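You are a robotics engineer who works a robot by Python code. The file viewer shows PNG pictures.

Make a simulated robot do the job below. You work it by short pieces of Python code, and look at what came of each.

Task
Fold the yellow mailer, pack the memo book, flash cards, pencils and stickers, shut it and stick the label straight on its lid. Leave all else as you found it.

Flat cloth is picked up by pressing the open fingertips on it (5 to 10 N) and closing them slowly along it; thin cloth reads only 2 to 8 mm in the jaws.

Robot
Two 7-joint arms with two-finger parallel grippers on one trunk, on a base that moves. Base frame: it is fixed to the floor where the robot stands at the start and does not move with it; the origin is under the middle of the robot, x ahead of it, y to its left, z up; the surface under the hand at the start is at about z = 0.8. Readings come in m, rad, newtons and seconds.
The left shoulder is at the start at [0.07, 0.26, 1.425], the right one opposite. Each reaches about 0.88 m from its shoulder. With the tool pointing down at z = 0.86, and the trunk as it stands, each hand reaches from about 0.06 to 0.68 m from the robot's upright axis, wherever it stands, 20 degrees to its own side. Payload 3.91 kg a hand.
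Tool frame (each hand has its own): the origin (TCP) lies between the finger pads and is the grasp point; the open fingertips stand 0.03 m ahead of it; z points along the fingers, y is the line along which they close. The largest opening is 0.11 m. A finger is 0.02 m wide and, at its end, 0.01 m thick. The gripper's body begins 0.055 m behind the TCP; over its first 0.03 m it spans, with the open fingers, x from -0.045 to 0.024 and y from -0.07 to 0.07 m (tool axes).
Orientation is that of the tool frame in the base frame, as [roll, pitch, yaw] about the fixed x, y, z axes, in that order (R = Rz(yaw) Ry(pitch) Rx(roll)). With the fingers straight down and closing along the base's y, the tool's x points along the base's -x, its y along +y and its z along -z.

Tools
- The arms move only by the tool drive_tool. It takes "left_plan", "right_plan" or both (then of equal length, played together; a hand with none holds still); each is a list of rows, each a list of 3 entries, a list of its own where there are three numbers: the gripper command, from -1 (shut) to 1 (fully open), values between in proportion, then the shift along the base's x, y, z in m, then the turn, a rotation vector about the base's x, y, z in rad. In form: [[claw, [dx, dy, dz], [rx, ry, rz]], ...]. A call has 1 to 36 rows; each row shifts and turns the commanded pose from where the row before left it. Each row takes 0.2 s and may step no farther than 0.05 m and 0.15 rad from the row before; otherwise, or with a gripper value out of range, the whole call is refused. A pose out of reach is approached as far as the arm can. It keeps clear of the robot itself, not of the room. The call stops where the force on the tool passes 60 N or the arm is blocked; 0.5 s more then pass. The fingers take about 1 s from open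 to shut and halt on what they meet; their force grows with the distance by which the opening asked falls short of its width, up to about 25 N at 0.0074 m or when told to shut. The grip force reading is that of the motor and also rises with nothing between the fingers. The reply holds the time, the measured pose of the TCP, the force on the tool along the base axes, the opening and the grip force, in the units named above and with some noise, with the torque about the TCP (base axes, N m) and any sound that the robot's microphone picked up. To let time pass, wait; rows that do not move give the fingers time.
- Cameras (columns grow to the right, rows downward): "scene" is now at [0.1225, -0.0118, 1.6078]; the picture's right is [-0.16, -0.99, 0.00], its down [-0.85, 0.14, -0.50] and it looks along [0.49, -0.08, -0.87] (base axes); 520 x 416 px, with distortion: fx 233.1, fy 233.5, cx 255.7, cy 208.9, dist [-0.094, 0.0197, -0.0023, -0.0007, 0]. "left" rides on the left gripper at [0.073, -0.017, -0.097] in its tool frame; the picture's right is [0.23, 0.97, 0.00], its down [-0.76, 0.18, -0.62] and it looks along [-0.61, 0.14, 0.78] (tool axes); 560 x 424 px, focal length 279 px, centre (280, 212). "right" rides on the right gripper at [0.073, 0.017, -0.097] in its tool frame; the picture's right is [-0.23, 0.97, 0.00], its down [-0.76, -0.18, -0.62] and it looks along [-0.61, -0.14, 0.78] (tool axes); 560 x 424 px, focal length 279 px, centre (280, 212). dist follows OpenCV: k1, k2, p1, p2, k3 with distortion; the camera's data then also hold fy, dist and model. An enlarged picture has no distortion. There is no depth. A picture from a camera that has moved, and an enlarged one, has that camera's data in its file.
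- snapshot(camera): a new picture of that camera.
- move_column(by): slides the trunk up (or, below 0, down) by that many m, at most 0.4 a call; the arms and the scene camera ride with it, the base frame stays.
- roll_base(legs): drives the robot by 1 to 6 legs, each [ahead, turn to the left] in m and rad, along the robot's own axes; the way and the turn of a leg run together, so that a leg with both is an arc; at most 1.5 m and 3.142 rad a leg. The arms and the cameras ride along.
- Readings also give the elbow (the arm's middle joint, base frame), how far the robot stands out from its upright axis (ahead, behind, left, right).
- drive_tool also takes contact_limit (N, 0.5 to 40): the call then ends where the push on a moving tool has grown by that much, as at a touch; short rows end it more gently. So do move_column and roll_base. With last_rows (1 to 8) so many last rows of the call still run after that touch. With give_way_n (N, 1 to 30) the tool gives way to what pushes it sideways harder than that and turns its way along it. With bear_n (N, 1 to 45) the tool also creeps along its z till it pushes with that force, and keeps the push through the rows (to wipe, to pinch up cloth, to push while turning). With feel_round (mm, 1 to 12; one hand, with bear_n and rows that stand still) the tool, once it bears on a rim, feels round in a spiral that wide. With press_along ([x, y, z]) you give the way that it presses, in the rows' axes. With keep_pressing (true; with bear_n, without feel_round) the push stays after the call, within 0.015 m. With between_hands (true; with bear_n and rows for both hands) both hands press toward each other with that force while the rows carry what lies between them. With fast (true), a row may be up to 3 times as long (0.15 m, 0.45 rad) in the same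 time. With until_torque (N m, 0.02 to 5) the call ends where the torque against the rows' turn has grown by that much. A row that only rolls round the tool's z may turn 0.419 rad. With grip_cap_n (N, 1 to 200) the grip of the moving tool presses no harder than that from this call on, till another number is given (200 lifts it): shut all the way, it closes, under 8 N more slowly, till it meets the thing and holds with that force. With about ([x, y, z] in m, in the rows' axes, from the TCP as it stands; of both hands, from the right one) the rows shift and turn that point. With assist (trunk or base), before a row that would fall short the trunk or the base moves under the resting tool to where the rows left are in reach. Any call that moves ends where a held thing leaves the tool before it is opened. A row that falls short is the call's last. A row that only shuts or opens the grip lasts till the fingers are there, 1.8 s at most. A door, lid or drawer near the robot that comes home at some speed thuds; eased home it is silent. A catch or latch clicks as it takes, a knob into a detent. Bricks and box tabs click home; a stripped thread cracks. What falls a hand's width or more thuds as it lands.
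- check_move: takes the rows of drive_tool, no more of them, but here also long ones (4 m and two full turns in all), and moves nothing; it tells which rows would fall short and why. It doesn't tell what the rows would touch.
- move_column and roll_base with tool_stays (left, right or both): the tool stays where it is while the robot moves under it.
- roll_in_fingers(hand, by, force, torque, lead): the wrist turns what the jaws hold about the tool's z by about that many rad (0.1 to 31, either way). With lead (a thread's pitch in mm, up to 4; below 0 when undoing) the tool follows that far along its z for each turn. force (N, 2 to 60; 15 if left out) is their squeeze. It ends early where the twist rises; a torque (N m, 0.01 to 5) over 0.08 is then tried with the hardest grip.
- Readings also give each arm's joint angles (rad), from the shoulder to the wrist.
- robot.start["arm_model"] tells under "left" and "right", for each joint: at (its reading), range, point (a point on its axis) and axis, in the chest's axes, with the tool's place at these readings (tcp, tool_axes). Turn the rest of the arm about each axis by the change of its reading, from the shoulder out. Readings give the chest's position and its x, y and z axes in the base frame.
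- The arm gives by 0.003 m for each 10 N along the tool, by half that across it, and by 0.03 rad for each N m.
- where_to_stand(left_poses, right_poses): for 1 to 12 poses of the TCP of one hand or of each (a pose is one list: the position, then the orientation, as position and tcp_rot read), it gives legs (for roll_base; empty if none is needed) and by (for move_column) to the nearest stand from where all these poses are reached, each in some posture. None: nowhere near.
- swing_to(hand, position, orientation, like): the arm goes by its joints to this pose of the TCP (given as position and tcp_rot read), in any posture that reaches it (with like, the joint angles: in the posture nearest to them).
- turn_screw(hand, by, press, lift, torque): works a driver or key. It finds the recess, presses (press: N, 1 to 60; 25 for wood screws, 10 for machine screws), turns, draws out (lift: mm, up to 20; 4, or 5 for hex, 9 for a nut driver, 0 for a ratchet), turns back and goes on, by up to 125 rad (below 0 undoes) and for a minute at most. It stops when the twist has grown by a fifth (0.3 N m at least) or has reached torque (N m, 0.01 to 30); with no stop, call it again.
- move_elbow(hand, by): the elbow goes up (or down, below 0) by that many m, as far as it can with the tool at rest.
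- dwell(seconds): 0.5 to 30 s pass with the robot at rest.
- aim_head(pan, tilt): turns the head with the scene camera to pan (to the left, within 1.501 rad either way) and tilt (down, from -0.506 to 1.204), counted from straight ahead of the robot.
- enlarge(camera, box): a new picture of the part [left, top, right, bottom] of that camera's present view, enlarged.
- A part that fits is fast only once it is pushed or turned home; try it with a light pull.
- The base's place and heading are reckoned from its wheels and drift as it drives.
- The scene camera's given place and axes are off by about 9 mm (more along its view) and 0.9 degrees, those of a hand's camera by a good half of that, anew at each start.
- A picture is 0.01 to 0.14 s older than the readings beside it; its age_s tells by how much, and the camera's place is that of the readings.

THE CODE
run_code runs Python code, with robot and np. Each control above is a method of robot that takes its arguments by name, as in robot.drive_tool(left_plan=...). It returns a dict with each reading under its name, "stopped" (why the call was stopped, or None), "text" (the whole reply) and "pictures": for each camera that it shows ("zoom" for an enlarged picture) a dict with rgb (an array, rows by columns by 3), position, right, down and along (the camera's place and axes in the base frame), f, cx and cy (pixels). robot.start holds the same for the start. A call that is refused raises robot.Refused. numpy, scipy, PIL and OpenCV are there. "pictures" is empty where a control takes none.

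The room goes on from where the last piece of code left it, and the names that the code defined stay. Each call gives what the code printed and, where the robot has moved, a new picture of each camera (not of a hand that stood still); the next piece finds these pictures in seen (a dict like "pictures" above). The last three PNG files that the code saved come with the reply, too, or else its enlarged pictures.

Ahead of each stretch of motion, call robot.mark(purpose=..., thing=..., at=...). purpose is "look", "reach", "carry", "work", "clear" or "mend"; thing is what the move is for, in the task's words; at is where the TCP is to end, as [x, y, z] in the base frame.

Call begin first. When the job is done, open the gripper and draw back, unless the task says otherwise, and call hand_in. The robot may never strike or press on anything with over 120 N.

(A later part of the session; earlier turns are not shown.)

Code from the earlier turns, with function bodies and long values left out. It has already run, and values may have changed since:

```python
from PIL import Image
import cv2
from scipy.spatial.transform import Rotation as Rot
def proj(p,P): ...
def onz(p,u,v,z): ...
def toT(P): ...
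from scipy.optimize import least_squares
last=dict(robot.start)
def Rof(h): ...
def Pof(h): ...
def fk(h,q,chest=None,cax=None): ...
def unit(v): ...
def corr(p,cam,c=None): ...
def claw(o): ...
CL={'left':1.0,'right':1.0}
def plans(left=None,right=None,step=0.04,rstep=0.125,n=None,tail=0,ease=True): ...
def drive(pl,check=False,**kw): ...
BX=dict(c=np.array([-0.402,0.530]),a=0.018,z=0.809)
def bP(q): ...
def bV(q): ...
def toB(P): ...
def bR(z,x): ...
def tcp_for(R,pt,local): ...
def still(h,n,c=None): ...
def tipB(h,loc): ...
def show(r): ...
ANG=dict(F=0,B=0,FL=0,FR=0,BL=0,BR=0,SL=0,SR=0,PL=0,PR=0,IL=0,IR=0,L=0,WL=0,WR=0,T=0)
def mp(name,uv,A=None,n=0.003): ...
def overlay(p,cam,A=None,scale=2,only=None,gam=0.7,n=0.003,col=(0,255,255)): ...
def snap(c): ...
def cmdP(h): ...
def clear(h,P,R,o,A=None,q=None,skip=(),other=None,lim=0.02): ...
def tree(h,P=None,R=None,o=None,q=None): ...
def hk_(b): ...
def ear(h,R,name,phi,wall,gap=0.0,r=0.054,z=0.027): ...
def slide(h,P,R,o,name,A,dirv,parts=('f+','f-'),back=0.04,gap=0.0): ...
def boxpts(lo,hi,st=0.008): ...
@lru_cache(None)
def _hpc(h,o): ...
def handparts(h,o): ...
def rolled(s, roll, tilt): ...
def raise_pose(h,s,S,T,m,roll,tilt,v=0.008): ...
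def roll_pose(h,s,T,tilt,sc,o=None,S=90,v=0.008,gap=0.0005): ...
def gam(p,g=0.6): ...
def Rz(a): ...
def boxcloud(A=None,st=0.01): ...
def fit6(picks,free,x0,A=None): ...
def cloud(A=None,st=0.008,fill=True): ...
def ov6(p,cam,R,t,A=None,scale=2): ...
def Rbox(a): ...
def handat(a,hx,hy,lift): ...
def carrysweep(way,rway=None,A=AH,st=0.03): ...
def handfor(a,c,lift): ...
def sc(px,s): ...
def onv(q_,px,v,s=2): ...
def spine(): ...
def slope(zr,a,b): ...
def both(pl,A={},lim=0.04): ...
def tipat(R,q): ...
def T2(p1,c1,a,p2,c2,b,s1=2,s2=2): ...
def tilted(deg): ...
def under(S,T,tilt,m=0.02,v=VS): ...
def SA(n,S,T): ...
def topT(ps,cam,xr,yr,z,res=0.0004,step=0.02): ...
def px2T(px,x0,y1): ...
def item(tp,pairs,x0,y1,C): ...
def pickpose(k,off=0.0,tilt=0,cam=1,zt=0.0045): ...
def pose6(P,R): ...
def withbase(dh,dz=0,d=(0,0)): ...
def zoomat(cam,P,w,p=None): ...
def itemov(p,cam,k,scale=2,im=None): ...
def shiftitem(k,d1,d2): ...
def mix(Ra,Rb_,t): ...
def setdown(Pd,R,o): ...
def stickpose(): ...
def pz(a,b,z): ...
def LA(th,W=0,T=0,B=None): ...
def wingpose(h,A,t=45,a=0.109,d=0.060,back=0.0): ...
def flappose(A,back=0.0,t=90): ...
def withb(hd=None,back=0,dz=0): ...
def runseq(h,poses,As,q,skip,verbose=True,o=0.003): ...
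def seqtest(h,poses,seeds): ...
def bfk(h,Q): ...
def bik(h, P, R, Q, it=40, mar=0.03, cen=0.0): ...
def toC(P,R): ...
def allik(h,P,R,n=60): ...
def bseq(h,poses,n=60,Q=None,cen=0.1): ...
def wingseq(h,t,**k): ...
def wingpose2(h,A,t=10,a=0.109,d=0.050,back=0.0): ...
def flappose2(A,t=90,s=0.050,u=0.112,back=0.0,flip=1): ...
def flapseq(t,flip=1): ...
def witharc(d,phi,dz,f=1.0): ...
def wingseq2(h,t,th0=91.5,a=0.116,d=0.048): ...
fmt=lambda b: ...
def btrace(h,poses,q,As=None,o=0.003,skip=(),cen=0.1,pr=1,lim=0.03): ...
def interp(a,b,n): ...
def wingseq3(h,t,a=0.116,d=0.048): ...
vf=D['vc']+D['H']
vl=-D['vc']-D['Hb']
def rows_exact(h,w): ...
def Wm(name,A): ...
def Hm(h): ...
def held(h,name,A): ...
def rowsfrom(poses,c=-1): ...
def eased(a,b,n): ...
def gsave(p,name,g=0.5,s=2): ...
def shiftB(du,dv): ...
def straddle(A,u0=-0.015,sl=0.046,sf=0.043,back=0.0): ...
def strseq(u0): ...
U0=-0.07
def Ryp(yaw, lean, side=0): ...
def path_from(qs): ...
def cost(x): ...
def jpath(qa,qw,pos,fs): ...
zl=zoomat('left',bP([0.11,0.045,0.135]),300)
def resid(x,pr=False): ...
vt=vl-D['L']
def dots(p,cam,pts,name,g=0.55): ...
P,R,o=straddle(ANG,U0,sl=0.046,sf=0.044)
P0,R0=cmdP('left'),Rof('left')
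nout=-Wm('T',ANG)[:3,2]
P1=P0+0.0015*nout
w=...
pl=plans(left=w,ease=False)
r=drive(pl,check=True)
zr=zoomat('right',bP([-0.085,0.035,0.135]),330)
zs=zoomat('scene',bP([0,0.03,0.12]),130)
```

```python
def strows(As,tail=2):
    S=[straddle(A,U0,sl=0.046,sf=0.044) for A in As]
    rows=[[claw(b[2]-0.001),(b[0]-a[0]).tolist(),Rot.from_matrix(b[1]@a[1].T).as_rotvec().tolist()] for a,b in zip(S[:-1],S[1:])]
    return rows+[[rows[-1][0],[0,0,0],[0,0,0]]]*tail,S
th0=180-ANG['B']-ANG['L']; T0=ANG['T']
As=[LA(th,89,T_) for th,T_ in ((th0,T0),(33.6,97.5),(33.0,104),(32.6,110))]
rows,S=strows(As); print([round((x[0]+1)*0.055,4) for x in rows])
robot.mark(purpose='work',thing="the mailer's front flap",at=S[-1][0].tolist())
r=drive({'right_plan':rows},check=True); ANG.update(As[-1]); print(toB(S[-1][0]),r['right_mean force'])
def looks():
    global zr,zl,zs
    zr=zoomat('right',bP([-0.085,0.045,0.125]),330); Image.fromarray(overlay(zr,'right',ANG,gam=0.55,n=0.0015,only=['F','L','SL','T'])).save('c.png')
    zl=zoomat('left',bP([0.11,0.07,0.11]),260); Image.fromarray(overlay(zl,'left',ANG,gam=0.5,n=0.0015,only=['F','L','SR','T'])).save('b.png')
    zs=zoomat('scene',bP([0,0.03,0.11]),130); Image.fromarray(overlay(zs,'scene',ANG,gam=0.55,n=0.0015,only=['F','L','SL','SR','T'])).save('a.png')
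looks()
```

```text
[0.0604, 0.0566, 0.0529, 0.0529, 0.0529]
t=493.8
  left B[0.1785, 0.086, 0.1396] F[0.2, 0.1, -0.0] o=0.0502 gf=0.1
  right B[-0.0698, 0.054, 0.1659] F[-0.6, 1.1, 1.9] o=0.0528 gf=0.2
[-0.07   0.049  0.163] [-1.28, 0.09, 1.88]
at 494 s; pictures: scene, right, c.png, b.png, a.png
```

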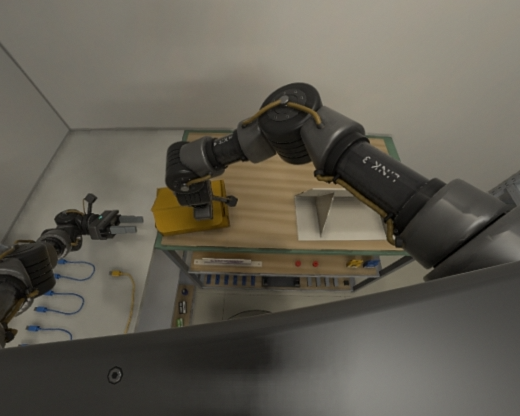

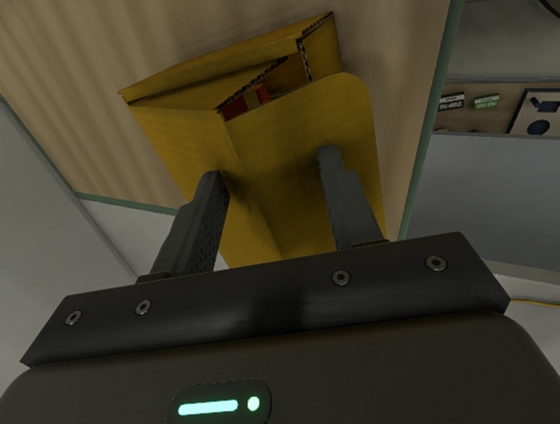

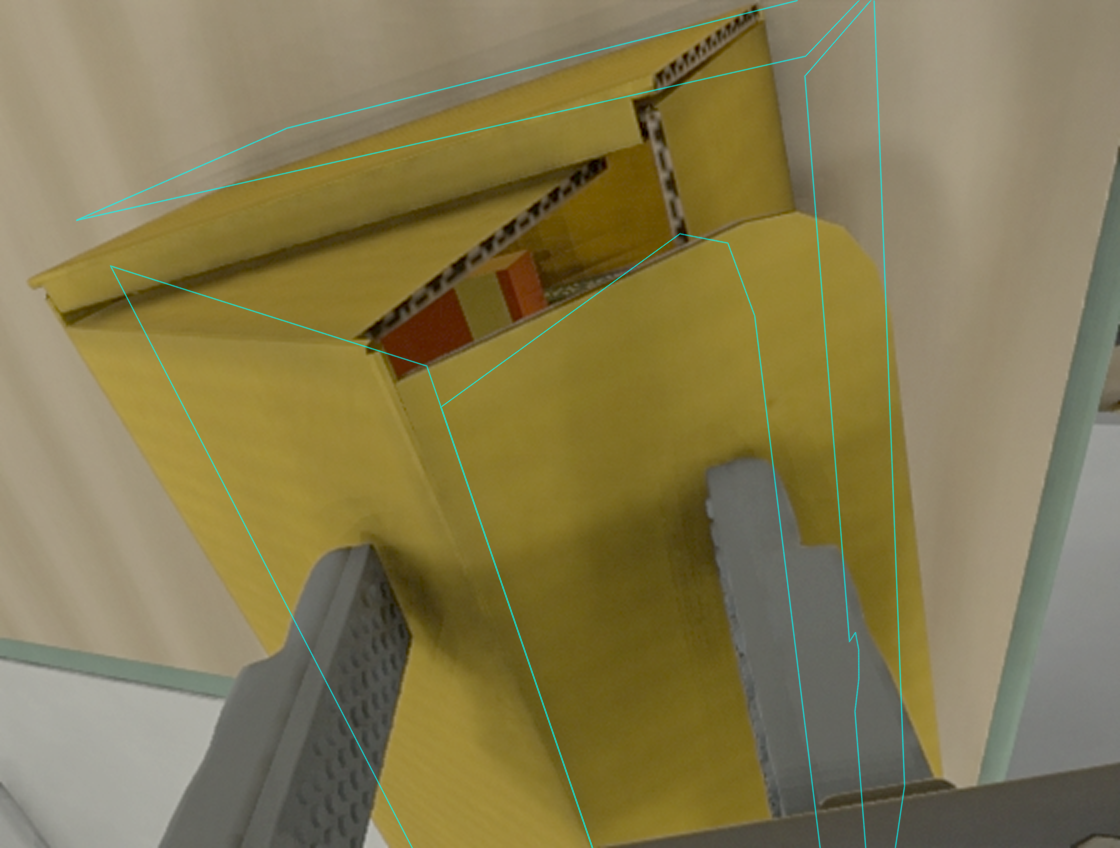

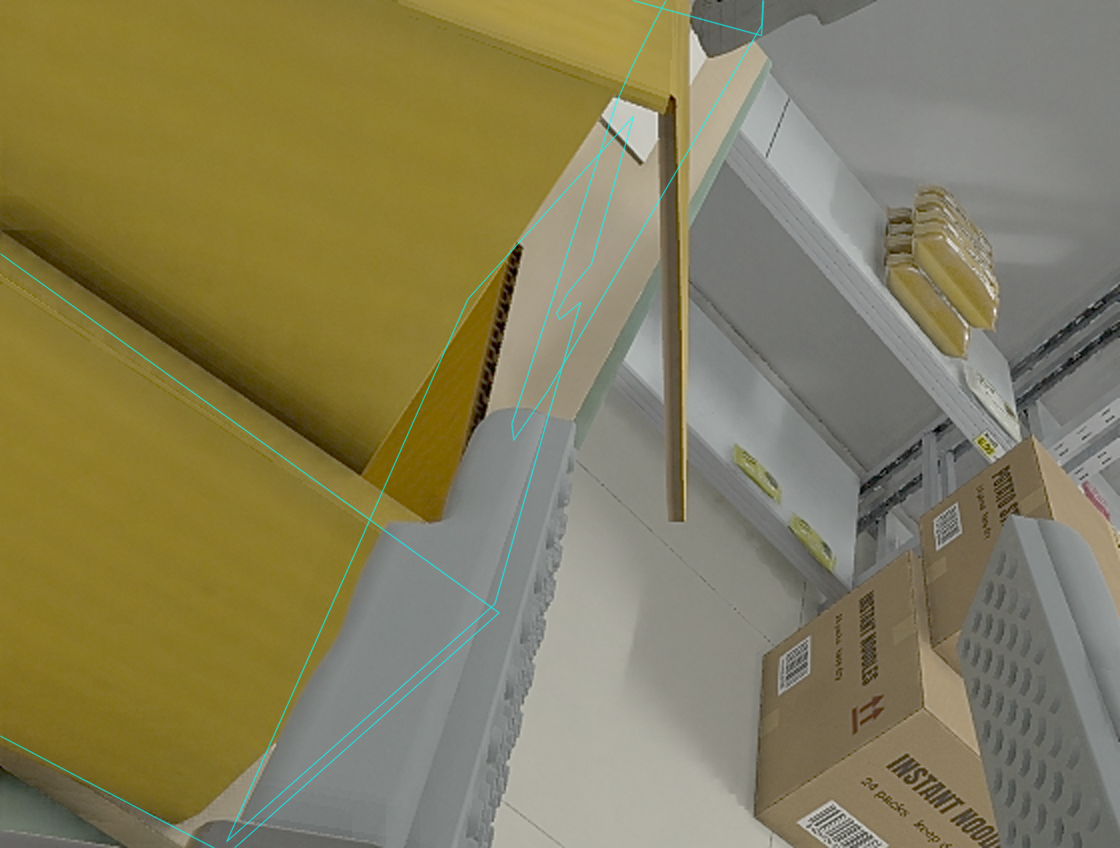

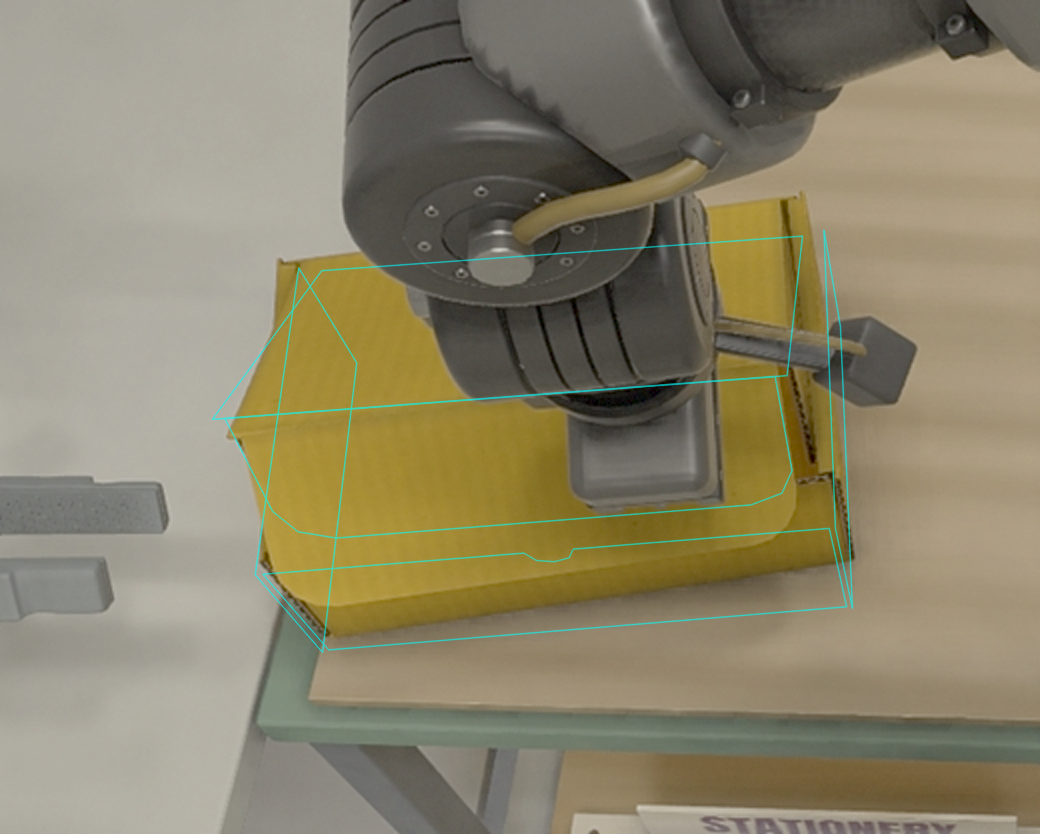

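```python
c0,a0=BX['c'].copy(),BX['a']
def resid(x,pr=False):
    BX['c']=c0+x[:2]*0.001; BX['a']=a0+x[2]*0.01
    A={**ANG,'B':x[3],'L':180-x[3]-x[4],'T':x[5]}
    pk=[(zr,'right','F',(-0.1205,vf),(647,103)),(zr,'right','L',(-0.1135,vt),(374,347)),(zr,'right','T',(-0.108,vt-0.002),(396,380)),(zr,'right','B',(-0.1205,vl),(47,293)),(zr,'right','SL',(-0.1232,0.080),(760,7)),
        (zl,'left','L',(0.1135,vt),(668,103)),(zs,'scene','L',(0.1135,vt),(229,437)),(zs,'scene','F',(-0.1205,vf),(829,476)),(zs,'scene','SR',(0.1232+0.0836,-0.08),(279,261)),(zs,'scene','SL',(-0.1232-0.0836,-0.08),(803,193)),(zs,'scene','SR',(0.1232,0.08),(327,636))]
    r=[]
    for p,cam,nm,uv,px in pk:
        u,z=proj(corr(p,cam),bP(mp(nm,uv,A,0.0015))[0]); r+=list((u-((np.array(px)+0.5)/2-0.5))*z/p['f']*1000*(0.5 if cam=='scene' else 1))
    for p,cam,nm,seg,px in ((zl,'left','F',[(0.11,vf),(0.03,vf)],(515,250)),(zl,'left','F',[(0.11,vf),(0.03,vf)],(478,420)),(zr,'right','T',[(-0.108,vt-0.04),(-0.108,vt-0.06)],(725,224)),(zl,'left','T',[(0.108,vt-0.03),(0.108,vt-0.05)],(674,450))):
        uv,z=proj(corr(p,cam),bP(mp(nm,seg,A,0.0015))); d=unit(np.r_[uv[1]-uv[0],0]); e=(np.array(px)+0.5)/2-0.5-uv[0]; r.append((d[0]*e[1]-d[1]*e[0])*z.mean()/p['f']*1000)
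    r+=[(x[3]-90)*0.5]
    if pr: print(np.round(r,1)); return A
    return np.array(r)
s=least_squares(resid,[0,10,5,90,25,78.]); print(s.x.round(2)); A=resid(s.x,True); ANG.update({k:float(v) for k,v in A.items()})
print(BX,'flap tip',mp('T',(0,vt-0.077),ANG,0.0015).round(4))
o=last['right_opening']
for sg in (1,-1):
    t=Pof('right')+Rof('right')@[0,sg*o/2,0.03]; print(toB(t).round(4),[(n_,((np.linalg.inv(Wm(n_,ANG))@np.r_[t,1])[:3]-[0,vt,0]).round(4)) for n_ in ('L','T')])
print(last['right_joint angles'])
looks()
```

```text
[-6.29 16.63  6.56 90.86 27.06 73.89]
[ 0.6  1.  -1.2 -1.   0.  -0.8 -0.5 -0.6 -0.1  0.5  0.6  0.9 -1.4 -1.  -0.4  0.3  0.  -1.7 -0.7 -0.8 -0.4 -0.5 -1.  -0.5  0.1  0.   0.4]
{'c': array([-0.452,  0.463]), 'a': np.float64(3.287454014981859), 'z': 0.809} flap tip [[0.    0.113 0.099]]
[-0.069  0.09   0.129] [('L', array([-0.069, -0.014,  0.038])), ('T', array([-0.069, -0.039, -0.002]))]
[-0.072  0.041  0.147] [('L', array([-0.072,  0.021, -0.001])), ('T', array([-0.072,  0.008,  0.021]))]
[1.419, -0.312, -2.079, 1.216, -1.112, -0.344, 1.632]
at 494 s; pictures: c.png, b.png, a.png
```

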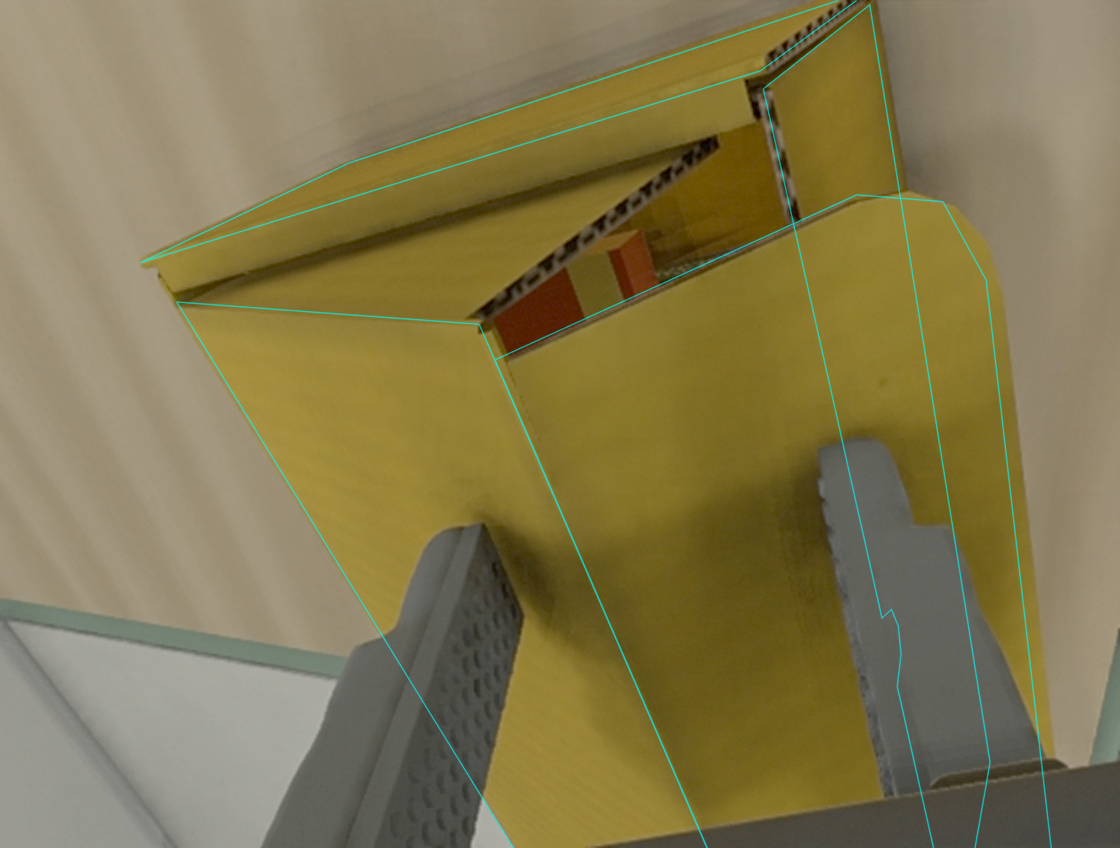

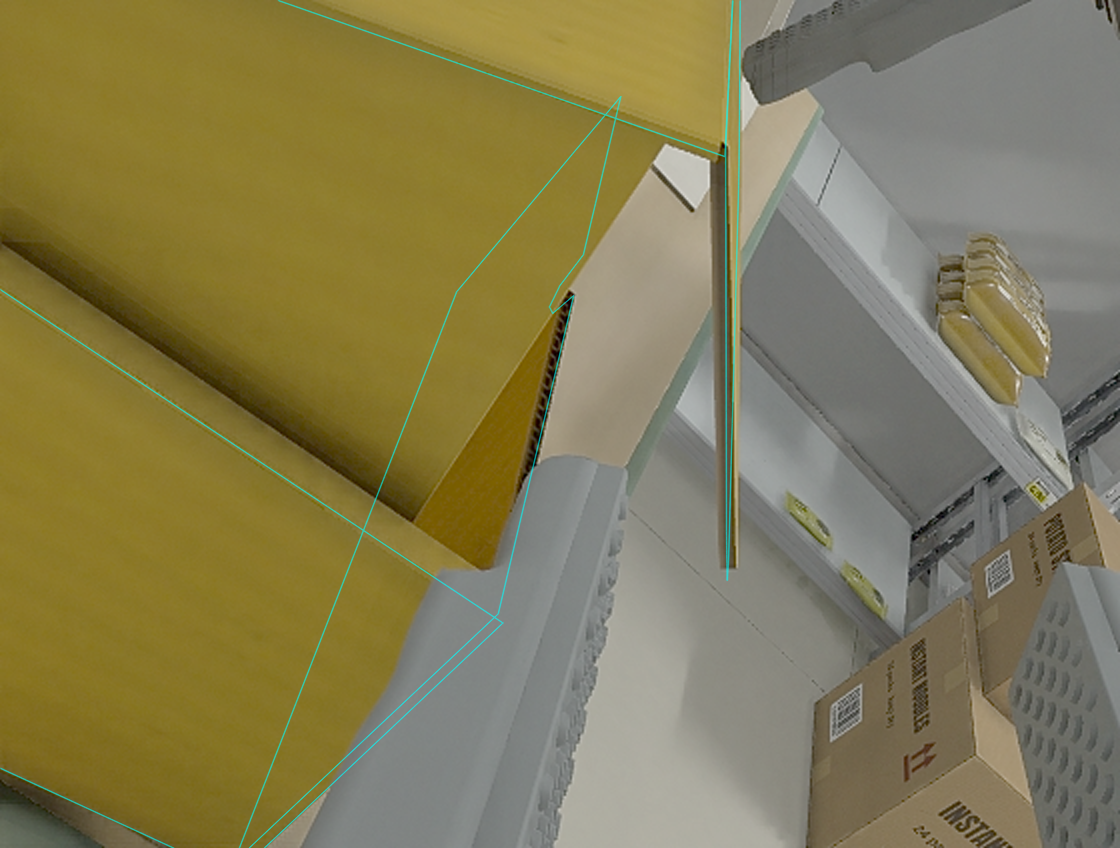

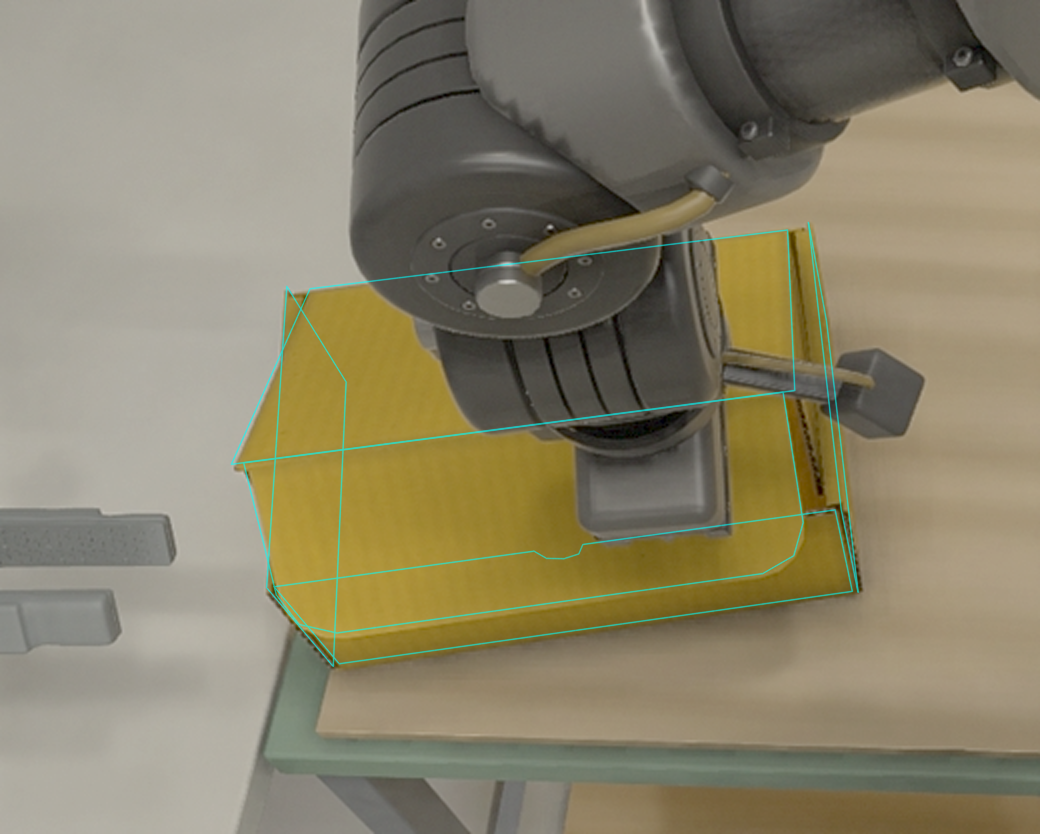

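```python
def backpose(u,o,yaw=0,side=0,lean=0,zt=0.05,gap=0.001):
    # camera on the far side; side: wrist to the left; lean: wrist away from the robot
    Rb=Rot.from_rotvec([np.radians(lean),0,0]).as_matrix()@Rot.from_rotvec([0,np.radians(side),0]).as_matrix()@Rz(np.radians(yaw))
    R=bR(Rb@[0,0,-1],Rb@[0,-1,0]); P=tcp_for(R,bP([u,-0.1,zt]),(0,0,0.03))
    X=toB(np.vstack([handparts('left',o)[k] for k in ('f+','f-')])@R.T+P); m=X[:,2]<0.085
    return P+bV([0,-0.0805-gap-X[m,1].max(),0]),R
def strseq2():
    S=[(Pof('right'),Rof('right'))]+[straddle(LA(th,89,T_),U0,0.04,0.046)[:2] for th,T_ in ((32,85),(34,100),(34,116),(28,116),(23,110))]
    Rv=bR((0,-0.15,-1),(-1,0,0)); return S+[(bP([U0,0.065,0.13]),mix(S[-1][1],Rv,0.5)),(bP([U0,0.07,0.115]),Rv)]
qR=np.array([last['right_joint angles']])
for d,phi,dz in ((0,0,-0.12),(0.06,0.05,-0.06),(0.08,0.1,-0.05),(0.10,0.1,-0.05),(0.10,0.2,-0.05),(0.10,0.2,-0.1),(0.10,0.3,-0.1),(0.10,0.0,-0.05)):
    O2=witharc(d,phi,dz); s=' R'+fmt(bseq('right',strseq2(),Q=qR,cen=0.2))
    for u,side in ((-0.04,0),(-0.04,15),(-0.02,25)):
        P,R=backpose(u,0.05,0,side); s+=' | %.2f %d'%(u,side)+fmt(bseq('left',[(P,R),(P+[0,0,0.08],R)],n=60))
    print(d,phi,dz,toT(O2).round(3),s)
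withb()
```

```text
0 0 -0.12 [-0.221 -0.101  0.   ]  R m0.08 j0.3 | -0.04 0 m0.25 j0.3 | -0.04 15 m0.32 j0.2 | -0.02 25 m0.47 j0.2
0.06 0.05 -0.06 [-0.231 -0.042  0.   ]  R m0.03 j0.3 | -0.04 0 m0.24 j0.2 | -0.04 15 m0.43 j0.2 | -0.02 25 m0.58 j0.2
0.08 0.1 -0.05 [-0.236 -0.023  0.   ]  R m0.03 j0.3 | -0.04 0 m0.21 j0.3 | -0.04 15 m0.42 j0.2 | -0.02 25 m0.56 j0.2
0.1 0.1 -0.05 [-0.239 -0.003  0.   ]  R e0.032    | -0.04 0 m0.29 j0.2 | -0.04 15 m0.44 j0.2 | -0.02 25 m0.56 j0.2
0.1 0.2 -0.05 [-0.244 -0.004  0.   ]  R e0.014    | -0.04 0 m0.07 j0.4 | -0.04 15 m0.28 j0.2 | -0.02 25 m0.42 j0.2
0.1 0.2 -0.1 [-0.244 -0.004  0.   ]  R e0.022    | -0.04 0 m0.13 j0.2 | -0.04 15 m0.33 j0.2 | -0.02 25 m0.41 j0.2
0.1 0.3 -0.1 [-0.249 -0.006  0.   ]  R e0.003    | -0.04 0 none      | -0.04 15 m0.12 j0.2 | -0.02 25 m0.27 j0.2
0.1 0.0 -0.05 [-0.235 -0.002  0.   ]  R e0.051    | -0.04 0 m0.38 j0.2 | -0.04 15 m0.53 j0.2 | -0.02 25 m0.57 j0.2
at 494 s; pictures: none, as the robot has not moved
```

```python
Pb,Rb=backpose(-0.04,0.05,0,14,7,0.052,gap=0.0005); print(toB(Pb))
for dz in (-0.10,-0.13,-0.16):
    witharc(0,0,dz); print(dz,' R'+fmt(bseq('right',strseq2(),Q=qR,cen=0.2)),' L'+fmt(bseq('left',[(Pb,Rb)]*2,n=60)))
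DZ=-0.13; witharc(0,0,DZ)
P0,R0=cmdP('left'),Rof('left'); print(np.degrees(Rot.from_matrix(Rb@R0.T).magnitude()))
w=[(bP([0.19,0.0,0.15]),mix(R0,Rb,0.2),claw(0.05)),(bP([0.15,-0.10,0.15]),mix(R0,Rb,0.55),claw(0.05)),(bP([0.05,-0.135,0.115]),mix(R0,Rb,0.9),claw(0.05)),(Pb+bV([0.005,-0.018,0.002]),Rb,claw(0.05))]
qL=bik('left',*toC(P0,R0),np.array([last['left_joint angles']]),it=30)[0][0]; qr=bik('right',*toC(Pof('right'),Rof('right')),qR,it=30)[0][0]
print(qL.round(2),qr.round(2),toT(fk('right',qr)[0][3]).round(2),clear('right',Pof('right'),Rof('right'),0.05,None,qr,(),None,0.1))
tr=tree('right',Pof('right'),Rof('right'),0.053,qr); poses=[]; prev=(P0,R0)
for x in w+[(Pb,Rb)]: poses+=interp(prev,x[:2],3); prev=x[:2]
Q=np.array([qL])
for P,R in poses:
    Q,e=bik('left',*toC(P,R),Q,it=14,cen=0.1); print(Q[0].round(2),'%.3f'%e[0],clear('left',P,R,0.05,LA(36,89,90),Q[0],(),tr,0.06)[:4])
withb()
```

```text
[-0.033 -0.096  0.081]
-0.1  R m0.09 j0.3  L m0.25 j0.0
-0.13  R m0.07 j0.3  L m0.28 j0.0
-0.16  R m0.07 j0.3  L m0.21 j0.1
95.87307768952212
[ 1.07  0.91 -1.99  1.09  0.82  1.4  -1.03] [ 1.66 -0.26 -1.87  1.44 -1.33 -0.23  1.77] [-0.15  0.34  1.3 ] []
[ 1.15  0.89 -2.05  1.05  0.74  1.36 -1.  ] 0.000 []
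[ 1.23  0.85 -2.1   0.99  0.65  1.32 -0.96] 0.000 []
[ 1.29  0.81 -2.14  0.92  0.55  1.31 -0.93] 0.000 []
[ 1.42  0.75 -2.28  0.94  0.4   1.18 -0.9 ] 0.000 [(29, 'f+', 'WR'), (30, 'f+', 'L')]
[ 1.5   0.66 -2.33  0.91  0.17  1.1  -0.89] 0.000 [(33, 'f+', 'L'), (34, 'f+', 'WR')]
[ 1.54  0.54 -2.34  0.79 -0.07  1.09 -0.88] 0.000 []
[ 1.56  0.42 -2.34  0.76 -0.32  1.   -0.87] 0.000 [(33, 'f-', 'SR'), (34, 'f-', 'B'), (35, 'f-', 'L')]
[ 1.54  0.24 -2.38  0.58 -0.52  1.02 -0.83] 0.000 []
[ 1.34 -0.08 -2.54  0.06 -0.83  1.34 -0.93] 0.219 [(3, 'elbow', 'other'), (19, 'upper', 'other'), (24, 'fore', 'other')]
[ 1.47  0.   -2.54  0.37 -0.59  1.11 -0.6 ] 0.049 [(23, 'elbow', 'other'), (35, 'f+', 'B'), (35, 'f+', 'L'), (38, 'upper', 'other')]
[ 1.36 -0.14 -2.54  0.06 -0.9   1.16 -0.84] 0.068 [(1, 'upper', 'other'), (3, 'elbow', 'other'), (4, 'fore', 'other'), (28, 'f+', 'B')]
[ 1.35 -0.2  -2.54  0.06 -0.9   1.19 -0.73] 0.130 [(2, 'elbow', 'other'), (2, 'fore', 'other'), (4, 'upper', 'other'), (19, 'f-', 'B')]
[ 1.47 -0.09 -2.54  0.44 -0.66  1.03 -0.48] 0.067 [(2, 'elbow', 'other'), (5, 'upper', 'other'), (13, 'f-', 'B'), (15, 'f+', 'B')]
[ 1.58  0.01 -2.54  0.77 -0.45  0.87 -0.26] 0.114 [(7, 'f-', 'B'), (9, 'f+', 'B'), (13, 'f+', 'L'), (13, 'f-', 'L')]
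[ 1.44 -0.12 -2.54  0.37 -0.73  1.04 -0.55] 0.024 [(1, 'f-', 'B'), (2, 'elbow', 'other'), (3, 'f+', 'B'), (7, 'f+', 'L')]
at 494 s; pictures: none, as the robot has not moved
```

```python
pit=np.radians(6)
Rh=bR((-np.cos(pit),0,-np.sin(pit)),(-np.sin(pit),0,np.cos(pit)))
def pinpose(u=0.1185,v=0.012,z=0.0865): return tcp_for(Rh,bP([u,v,z]),(-0.01,0,0.03))
print(toB(Pof('left')),toB(pinpose()),np.degrees(Rot.from_matrix(Rh@Rof('left').T).magnitude()))
w=[(pinpose(0.130,0.03,0.112),mix(Rof('left'),Rh,0.85),claw(0.085)),(pinpose(0.1205,0.012,0.096),Rh,claw(0.088))]
print(robot.check_move(**plans(left=w+[(pinpose(z=0.075),Rh,claw(0.088))]))['text'])
for dz in (0,-0.05,-0.08,-0.11):
    witharc(0,0,dz); qL=bik('left',*toC(P0,R0),np.array([last['left_joint angles']]),it=30)[0][0]
    print(dz,' R'+fmt(bseq('right',strseq2(),Q=qR,cen=0.2))); btrace('left',[x[:2] for x in w]+[(pinpose(z=0.08),Rh)],qL,[ANG]*3,0.088,pr=2,lim=0.04)
withb()
```

```text
[0.18  0.091 0.14 ] [0.147 0.012 0.1  ] 33.41931105574527
left hand would fall short: row 3, 4, 5, 6, 7 (row 3: the arm is stretched; short by 0.009 m and 0.052 rad; the last pose is in reach with the trunk moved by -0.2 m; with assist the robot looks for a place from which the rows are in reach)
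0  R m0.11 j0.3
   0 [ 0.86  0.56 -1.62  0.46  0.01  1.58 -2.24] 0.104 [-0.69  0.16  1.18] [(14, 'f-', 'WR'), (16, 'f-', 'L'), (20, 'f+', 'T'), (22, 'f+', 'WR')]
   2 [ 0.81  0.35 -1.64  0.06  0.    1.74 -2.35] 0.120 [-0.62  0.18  1.15] [(0, 'f+', 'FR'), (0, 'f+', 'IR'), (0, 'f+', 'PR'), (0, 'f+', 'SR')]
-0.05  R m0.12 j0.3
   0 [ 0.84  0.55 -1.62  0.42  0.54  1.64 -1.71] 0.000 [-0.69  0.16  1.12] [(14, 'f-', 'WR'), (16, 'f-', 'L'), (20, 'f+', 'T'), (22, 'f+', 'WR')]
   2 [ 0.88  0.58 -1.64  0.56  0.07  1.51 -2.24] 0.072 [-0.7   0.16  1.14] [(0, 'f+', 'FR'), (0, 'f+', 'IR'), (0, 'f+', 'PR'), (0, 'f+', 'SR')]
-0.08  R m0.10 j0.3
   0 [ 0.88  0.64 -1.7   0.59  0.75  1.54 -1.5 ] 0.000 [-0.72  0.15  1.11] [(14, 'f-', 'WR'), (16, 'f-', 'L'), (20, 'f+', 'T'), (22, 'f+', 'WR')]
   2 [ 0.87  0.51 -1.63  0.38  0.33  1.63 -1.97] 0.000 [-0.68  0.17  1.1 ] [(0, 'f+', 'FR'), (0, 'f+', 'IR'), (0, 'f+', 'PR'), (0, 'f+', 'SR')]
-0.11  R m0.08 j0.3
   0 [ 0.95  0.71 -1.81  0.74  0.86  1.44 -1.4 ] 0.000 [-0.74  0.15  1.11] [(14, 'f-', 'WR'), (16, 'f-', 'L'), (20, 'f+', 'T'), (22, 'f+', 'WR')]
   2 [ 0.89  0.59 -1.68  0.54  0.64  1.54 -1.67] 0.000 [-0.71  0.16  1.08] [(0, 'f+', 'FR'), (0, 'f+', 'IR'), (0, 'f+', 'PR'), (0, 'f+', 'SR')]
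at 494 s; pictures: scene
```

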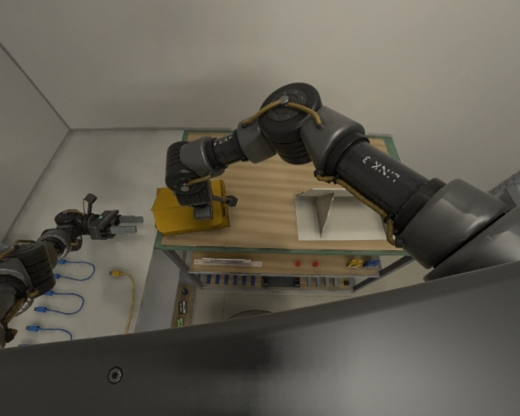

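```python
robot.mark(purpose='mend',thing="the mailer's left wall",at=w[-1][0].tolist())
r=show(robot.move_column(by=-0.11,tool_stays='both'))
base1=(last['chest position'],last['chest axes'],last['robot x, y, heading']); print(last['right_joint angles'],last['left_joint angles'])
pl=plans(left=w,step=0.025); r=drive(pl,check=True); print(last['left_joint angles'])
pL=snap('left'); Image.fromarray(overlay(pL,'left',ANG,gam=0.5,n=0.0015,only=['F','L','SR','PR','WR','T'])).save('b.png')
zs=zoomat('scene',bP([0.03,0.03,0.11]),160); Image.fromarray(overlay(zs,'scene',ANG,gam=0.55,n=0.0015,only=['F','L','SL','SR','T'])).save('a.png')
```

```text
t=496.1
  left B[0.1803, 0.0932, 0.1398] F[0.5, -0.6, -0.2] o=0.0502 gf=0.0
  right B[-0.0698, 0.0745, 0.1642] F[0.4, 0.6, 2.3] o=0.0530 gf=0.9
[1.614, -0.264, -1.897, 1.403, -1.304, -0.258, 1.738] [1.018, 0.899, -1.908, 1.059, 0.632, 1.436, -1.19]
t=498.0
  left B[0.1513, 0.01, 0.1087] F[0.1, 0.2, 1.1] o=0.0885 gf=0.0
  right B[-0.07, 0.0744, 0.1638] F[0.6, 0.4, 1.4] o=0.0530 gf=0.2
[0.909, 0.614, -1.691, 0.576, 0.696, 1.524, -1.595]
at 498 s; pictures: scene, left, b.png, a.png
```

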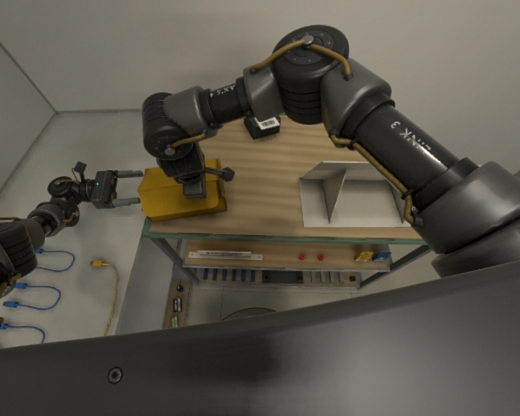

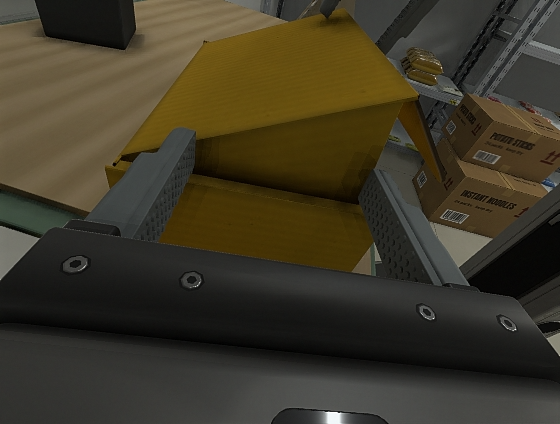

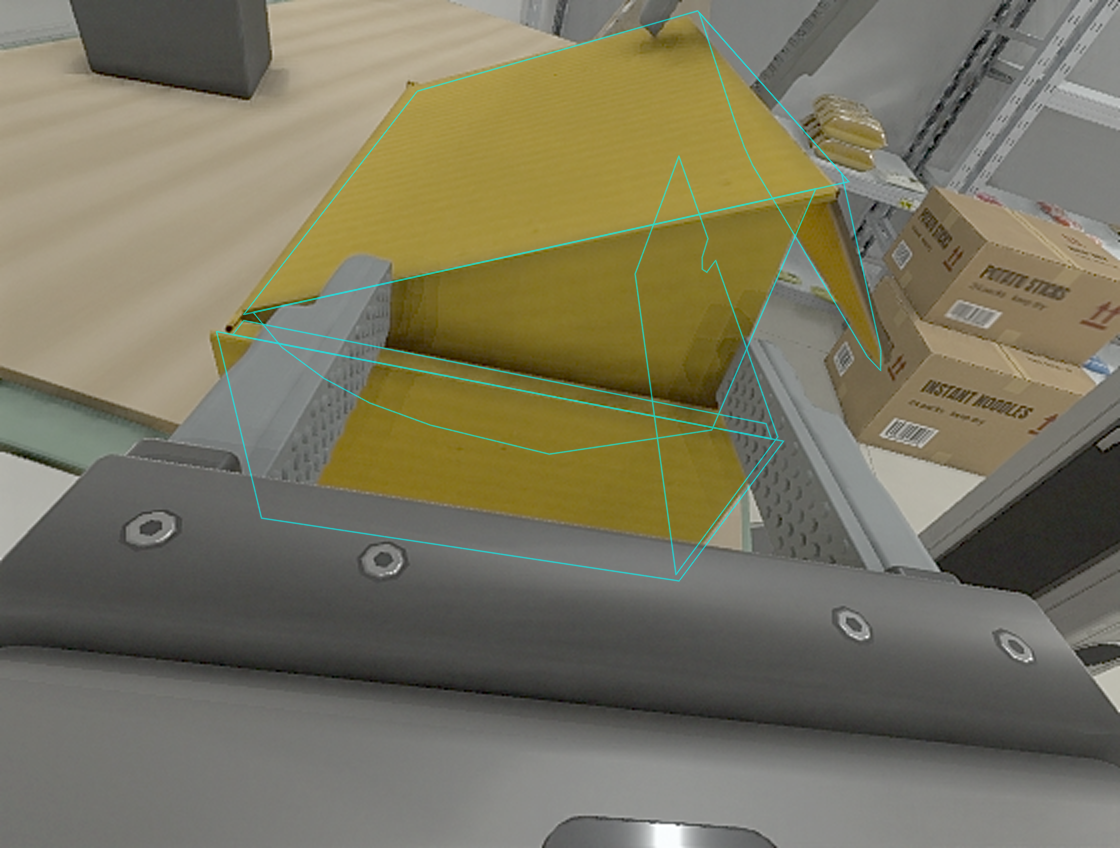

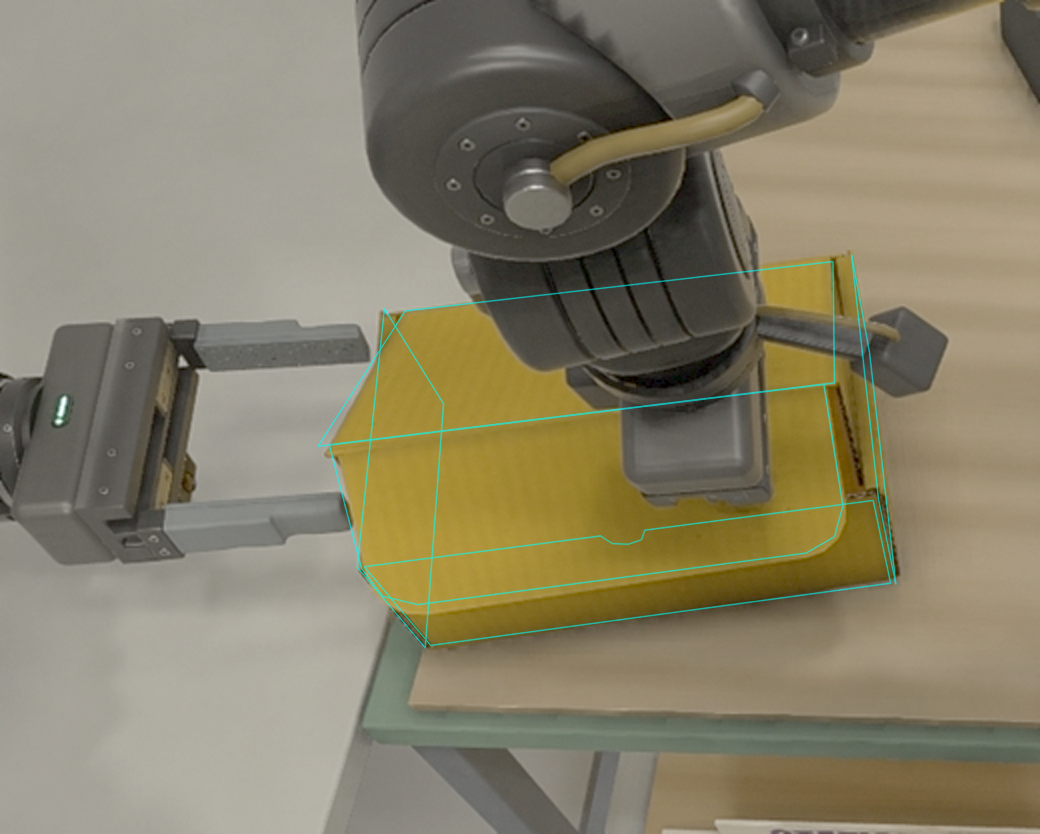

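```python
def refit(pk,lines=(),free=('th','T'),B=90):
    c0,a0=BX['c'].copy(),BX['a']; th0=180-ANG['B']-ANG['L']
    def resid(x,pr=False):
        BX['c']=c0+x[:2]*0.001; BX['a']=a0+x[2]*0.01
        A={**ANG,'B':x[3],'L':180-x[3]-x[4],'T':x[5]}; r=[]
        for p,cam,nm,uv,px in pk:
            u,z=proj(corr(p,cam),bP(mp(nm,uv,A,0.0015))[0]); r+=list((u-((np.array(px)+0.5)/2-0.5))*z/p['f']*1000*(0.5 if cam=='scene' else 1))
        for p,cam,nm,seg,px in lines:
            uv,z=proj(corr(p,cam),bP(mp(nm,seg,A,0.0015))); d=unit(np.r_[uv[1]-uv[0],0]); e=(np.array(px)+0.5)/2-0.5-uv[0]; r.append((d[0]*e[1]-d[1]*e[0])*z.mean()/p['f']*1000)
        r+=[(x[3]-B)*0.5,(x[4]-th0)*0.01,(x[5]-ANG['T'])*0.01]
        if pr: print(np.round(r,1)); return A
        return np.array(r)
    s=least_squares(resid,[0,0,0,90,th0,ANG['T']]); print(s.x.round(2)); A=resid(s.x,True); ANG.update({k:float(v) for k,v in A.items()})
refit([(pL,'left','L',(0.1135,vt),(837,196)),(pL,'left','B',(0.1205,vl),(228,329)),(pL,'left','SR',(0.2068,-0.08),(213,333)),(pL,'left','L',(-0.1135,vt),(698,20)),(pL,'left','B',(-0.1205,vl),(411,85)),
       (zs,'scene','L',(0.1135,vt),(327,455)),(zs,'scene','SR',(0.2068,-0.08),(382,312)),(zs,'scene','SL',(-0.2068,-0.08),(849,253)),(zs,'scene','F',(-0.1205,vf),(874,492)),(zs,'scene','SR',(0.1232,0.08),(427,647))],
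      [(pL,'left','T',[(0.108,vt-0.03),(0.108,vt-0.057)],(872,290))])
o=last['left_opening']
for sg in (1,-1): print(tipB('left',(-0.01,sg*(o/2+0.005),0.03)).round(4))
o=last['right_opening']
for sg in (1,-1):
    t=Pof('right')+Rof('right')@[0,sg*o/2,0.03]; print(toB(t).round(4),[(n_,((np.linalg.inv(Wm(n_,ANG))@np.r_[t,1])[:3]-[0,vt,0]).round(4)) for n_ in ('L','T')])
zl=zoomat('left',bP([0.118,0.0,0.095]),330); Image.fromarray(overlay(zl,'left',ANG,gam=0.5,n=0.0,only=['L','SR','PR'])).save('b.png')
```

```text
[ 0.19  1.32  0.83 90.42 25.31 65.96]
[ 1.1  1.  -0.4  0.3  0.4 -0.4 -3.  -0.3  1.9  0.5 -1.1 -0.3  0.4 -1.1  0.3 -0.5  0.1  0.9 -0.  -0.1 -0.   0.2 -0.  -0.1]
[0.123 0.059 0.096]
[ 0.123 -0.039  0.095]
[-0.068  0.09   0.126] [('L', array([-0.068, -0.015,  0.035])), ('T', array([-0.068, -0.037,  0.001]))]
[-0.072  0.041  0.145] [('L', array([-0.072,  0.021, -0.003])), ('T', array([-0.072,  0.013,  0.019]))]
at 498 s; pictures: b.png
```

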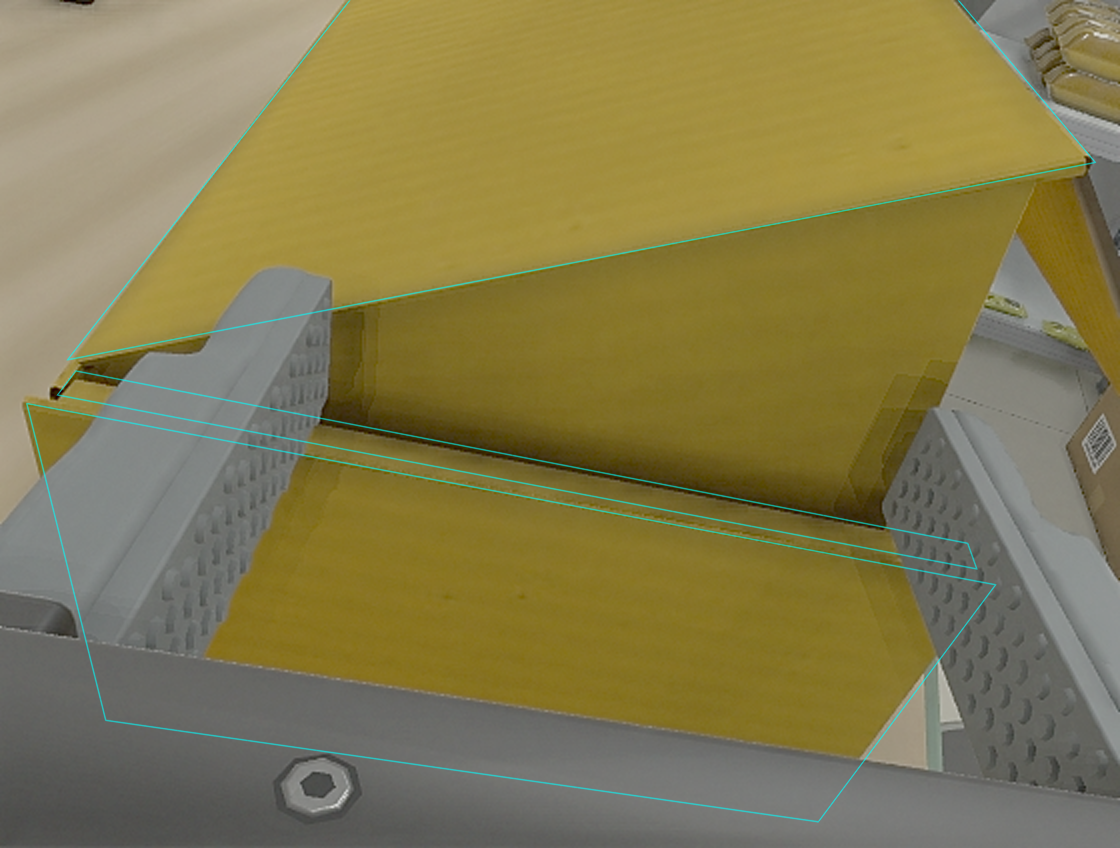

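```python
o=last['left_opening']
pts=[Pof('left')+Rof('left')@[x,s*o/2,0.03] for s in (-1,1) for x in (0.01,-0.01)]
print(dots(zl,'left',pts,'b.png'))
for px in ((500,455),(800,514),(500,490),(800,545)): print(px,toB(onz(corr(zl,'left'),(px[0]+.5)/2-.5,(px[1]+.5)/2-.5,0.809+0.0863)).round(4))
```

```text
[[346. 278.]
 [339. 402.]
 [935. 403.]
 [883. 507.]]
(500, 455) [ 0.117 -0.009  0.086]
(800, 514) [0.117 0.044 0.086]
(500, 490) [ 0.126 -0.008  0.086]
(800, 545) [0.125 0.043 0.086]
at 498 s; pictures: b.png
```

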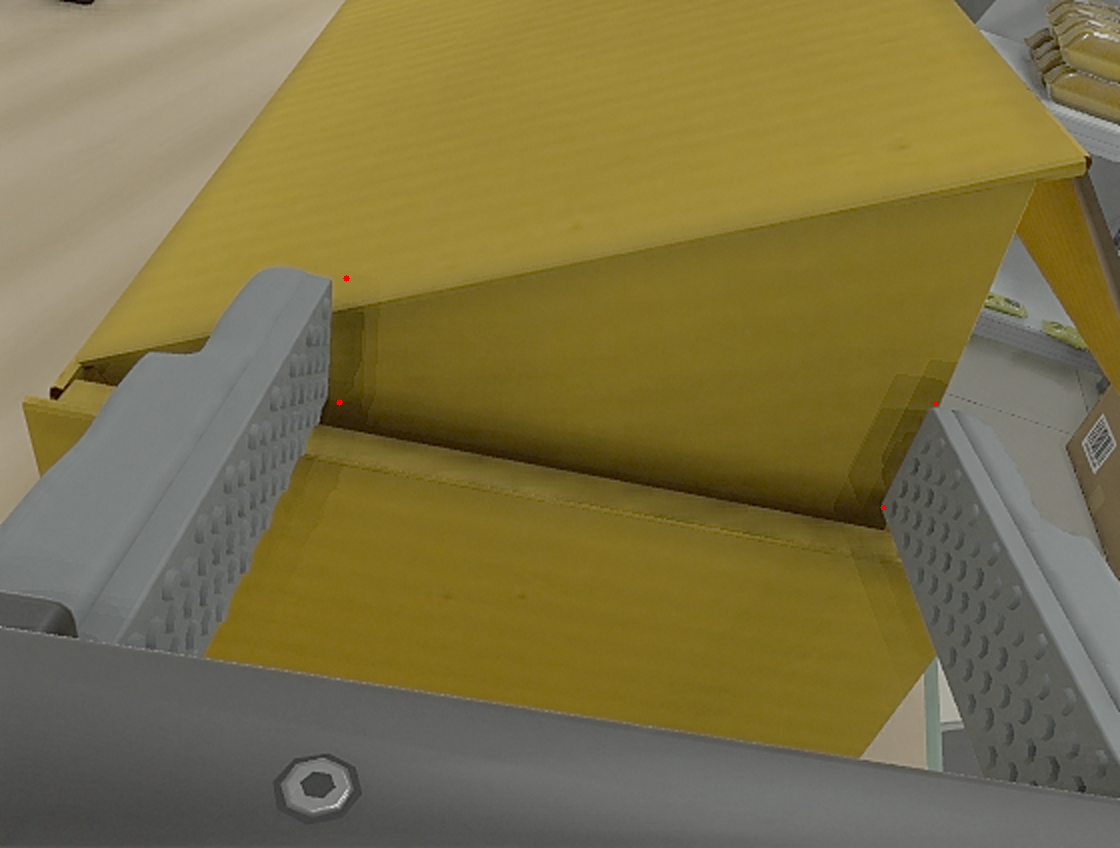

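```python
robot.mark(purpose='mend',thing="the mailer's left wall",at=pinpose(0.119,0.010).tolist())
c=CL['left']
r=drive({'left_plan':[[c,bV([-0.0042,0,-0.0055]).tolist(),[0,0,0]]]})
r=drive({'left_plan':still('left',6)},bear_n=25,press_along=[0,0,-1],keep_pressing=True)
o=last['left_opening']
for sg in (1,-1): print(tipB('left',(-0.01,sg*(o/2+0.005),0.03)).round(4))
print(r['left_ft_torque'],r['left_mean force'])
zl=zoomat('left',bP([0.118,0.02,0.105]),400); gsave(zl,'b.png')
```

```text
t=498.6
  left B[0.146, 0.0096, 0.1033] F[1.2, -0.5, 0.1] o=0.0885 gf=0.1
  right B[-0.069, 0.0762, 0.1638] F[-0.3, 1.6, 1.9] o=0.0530 gf=0.7
t=500.0
  left B[0.1462, 0.0093, 0.0982] F[1.5, -1.7, 16.0] o=0.0880 gf=0.1
  right B[-0.0697, 0.0786, 0.1653] F[0.3, 0.7, 1.6] o=0.0530 gf=0.0
  > left_still pressing with: 25
[0.117 0.058 0.086]
[ 0.117 -0.04   0.086]
[-0.51, 0.49, -0.06] [2.16, 0.56, 16.0]
at 500 s; pictures: scene, left, b.png
```

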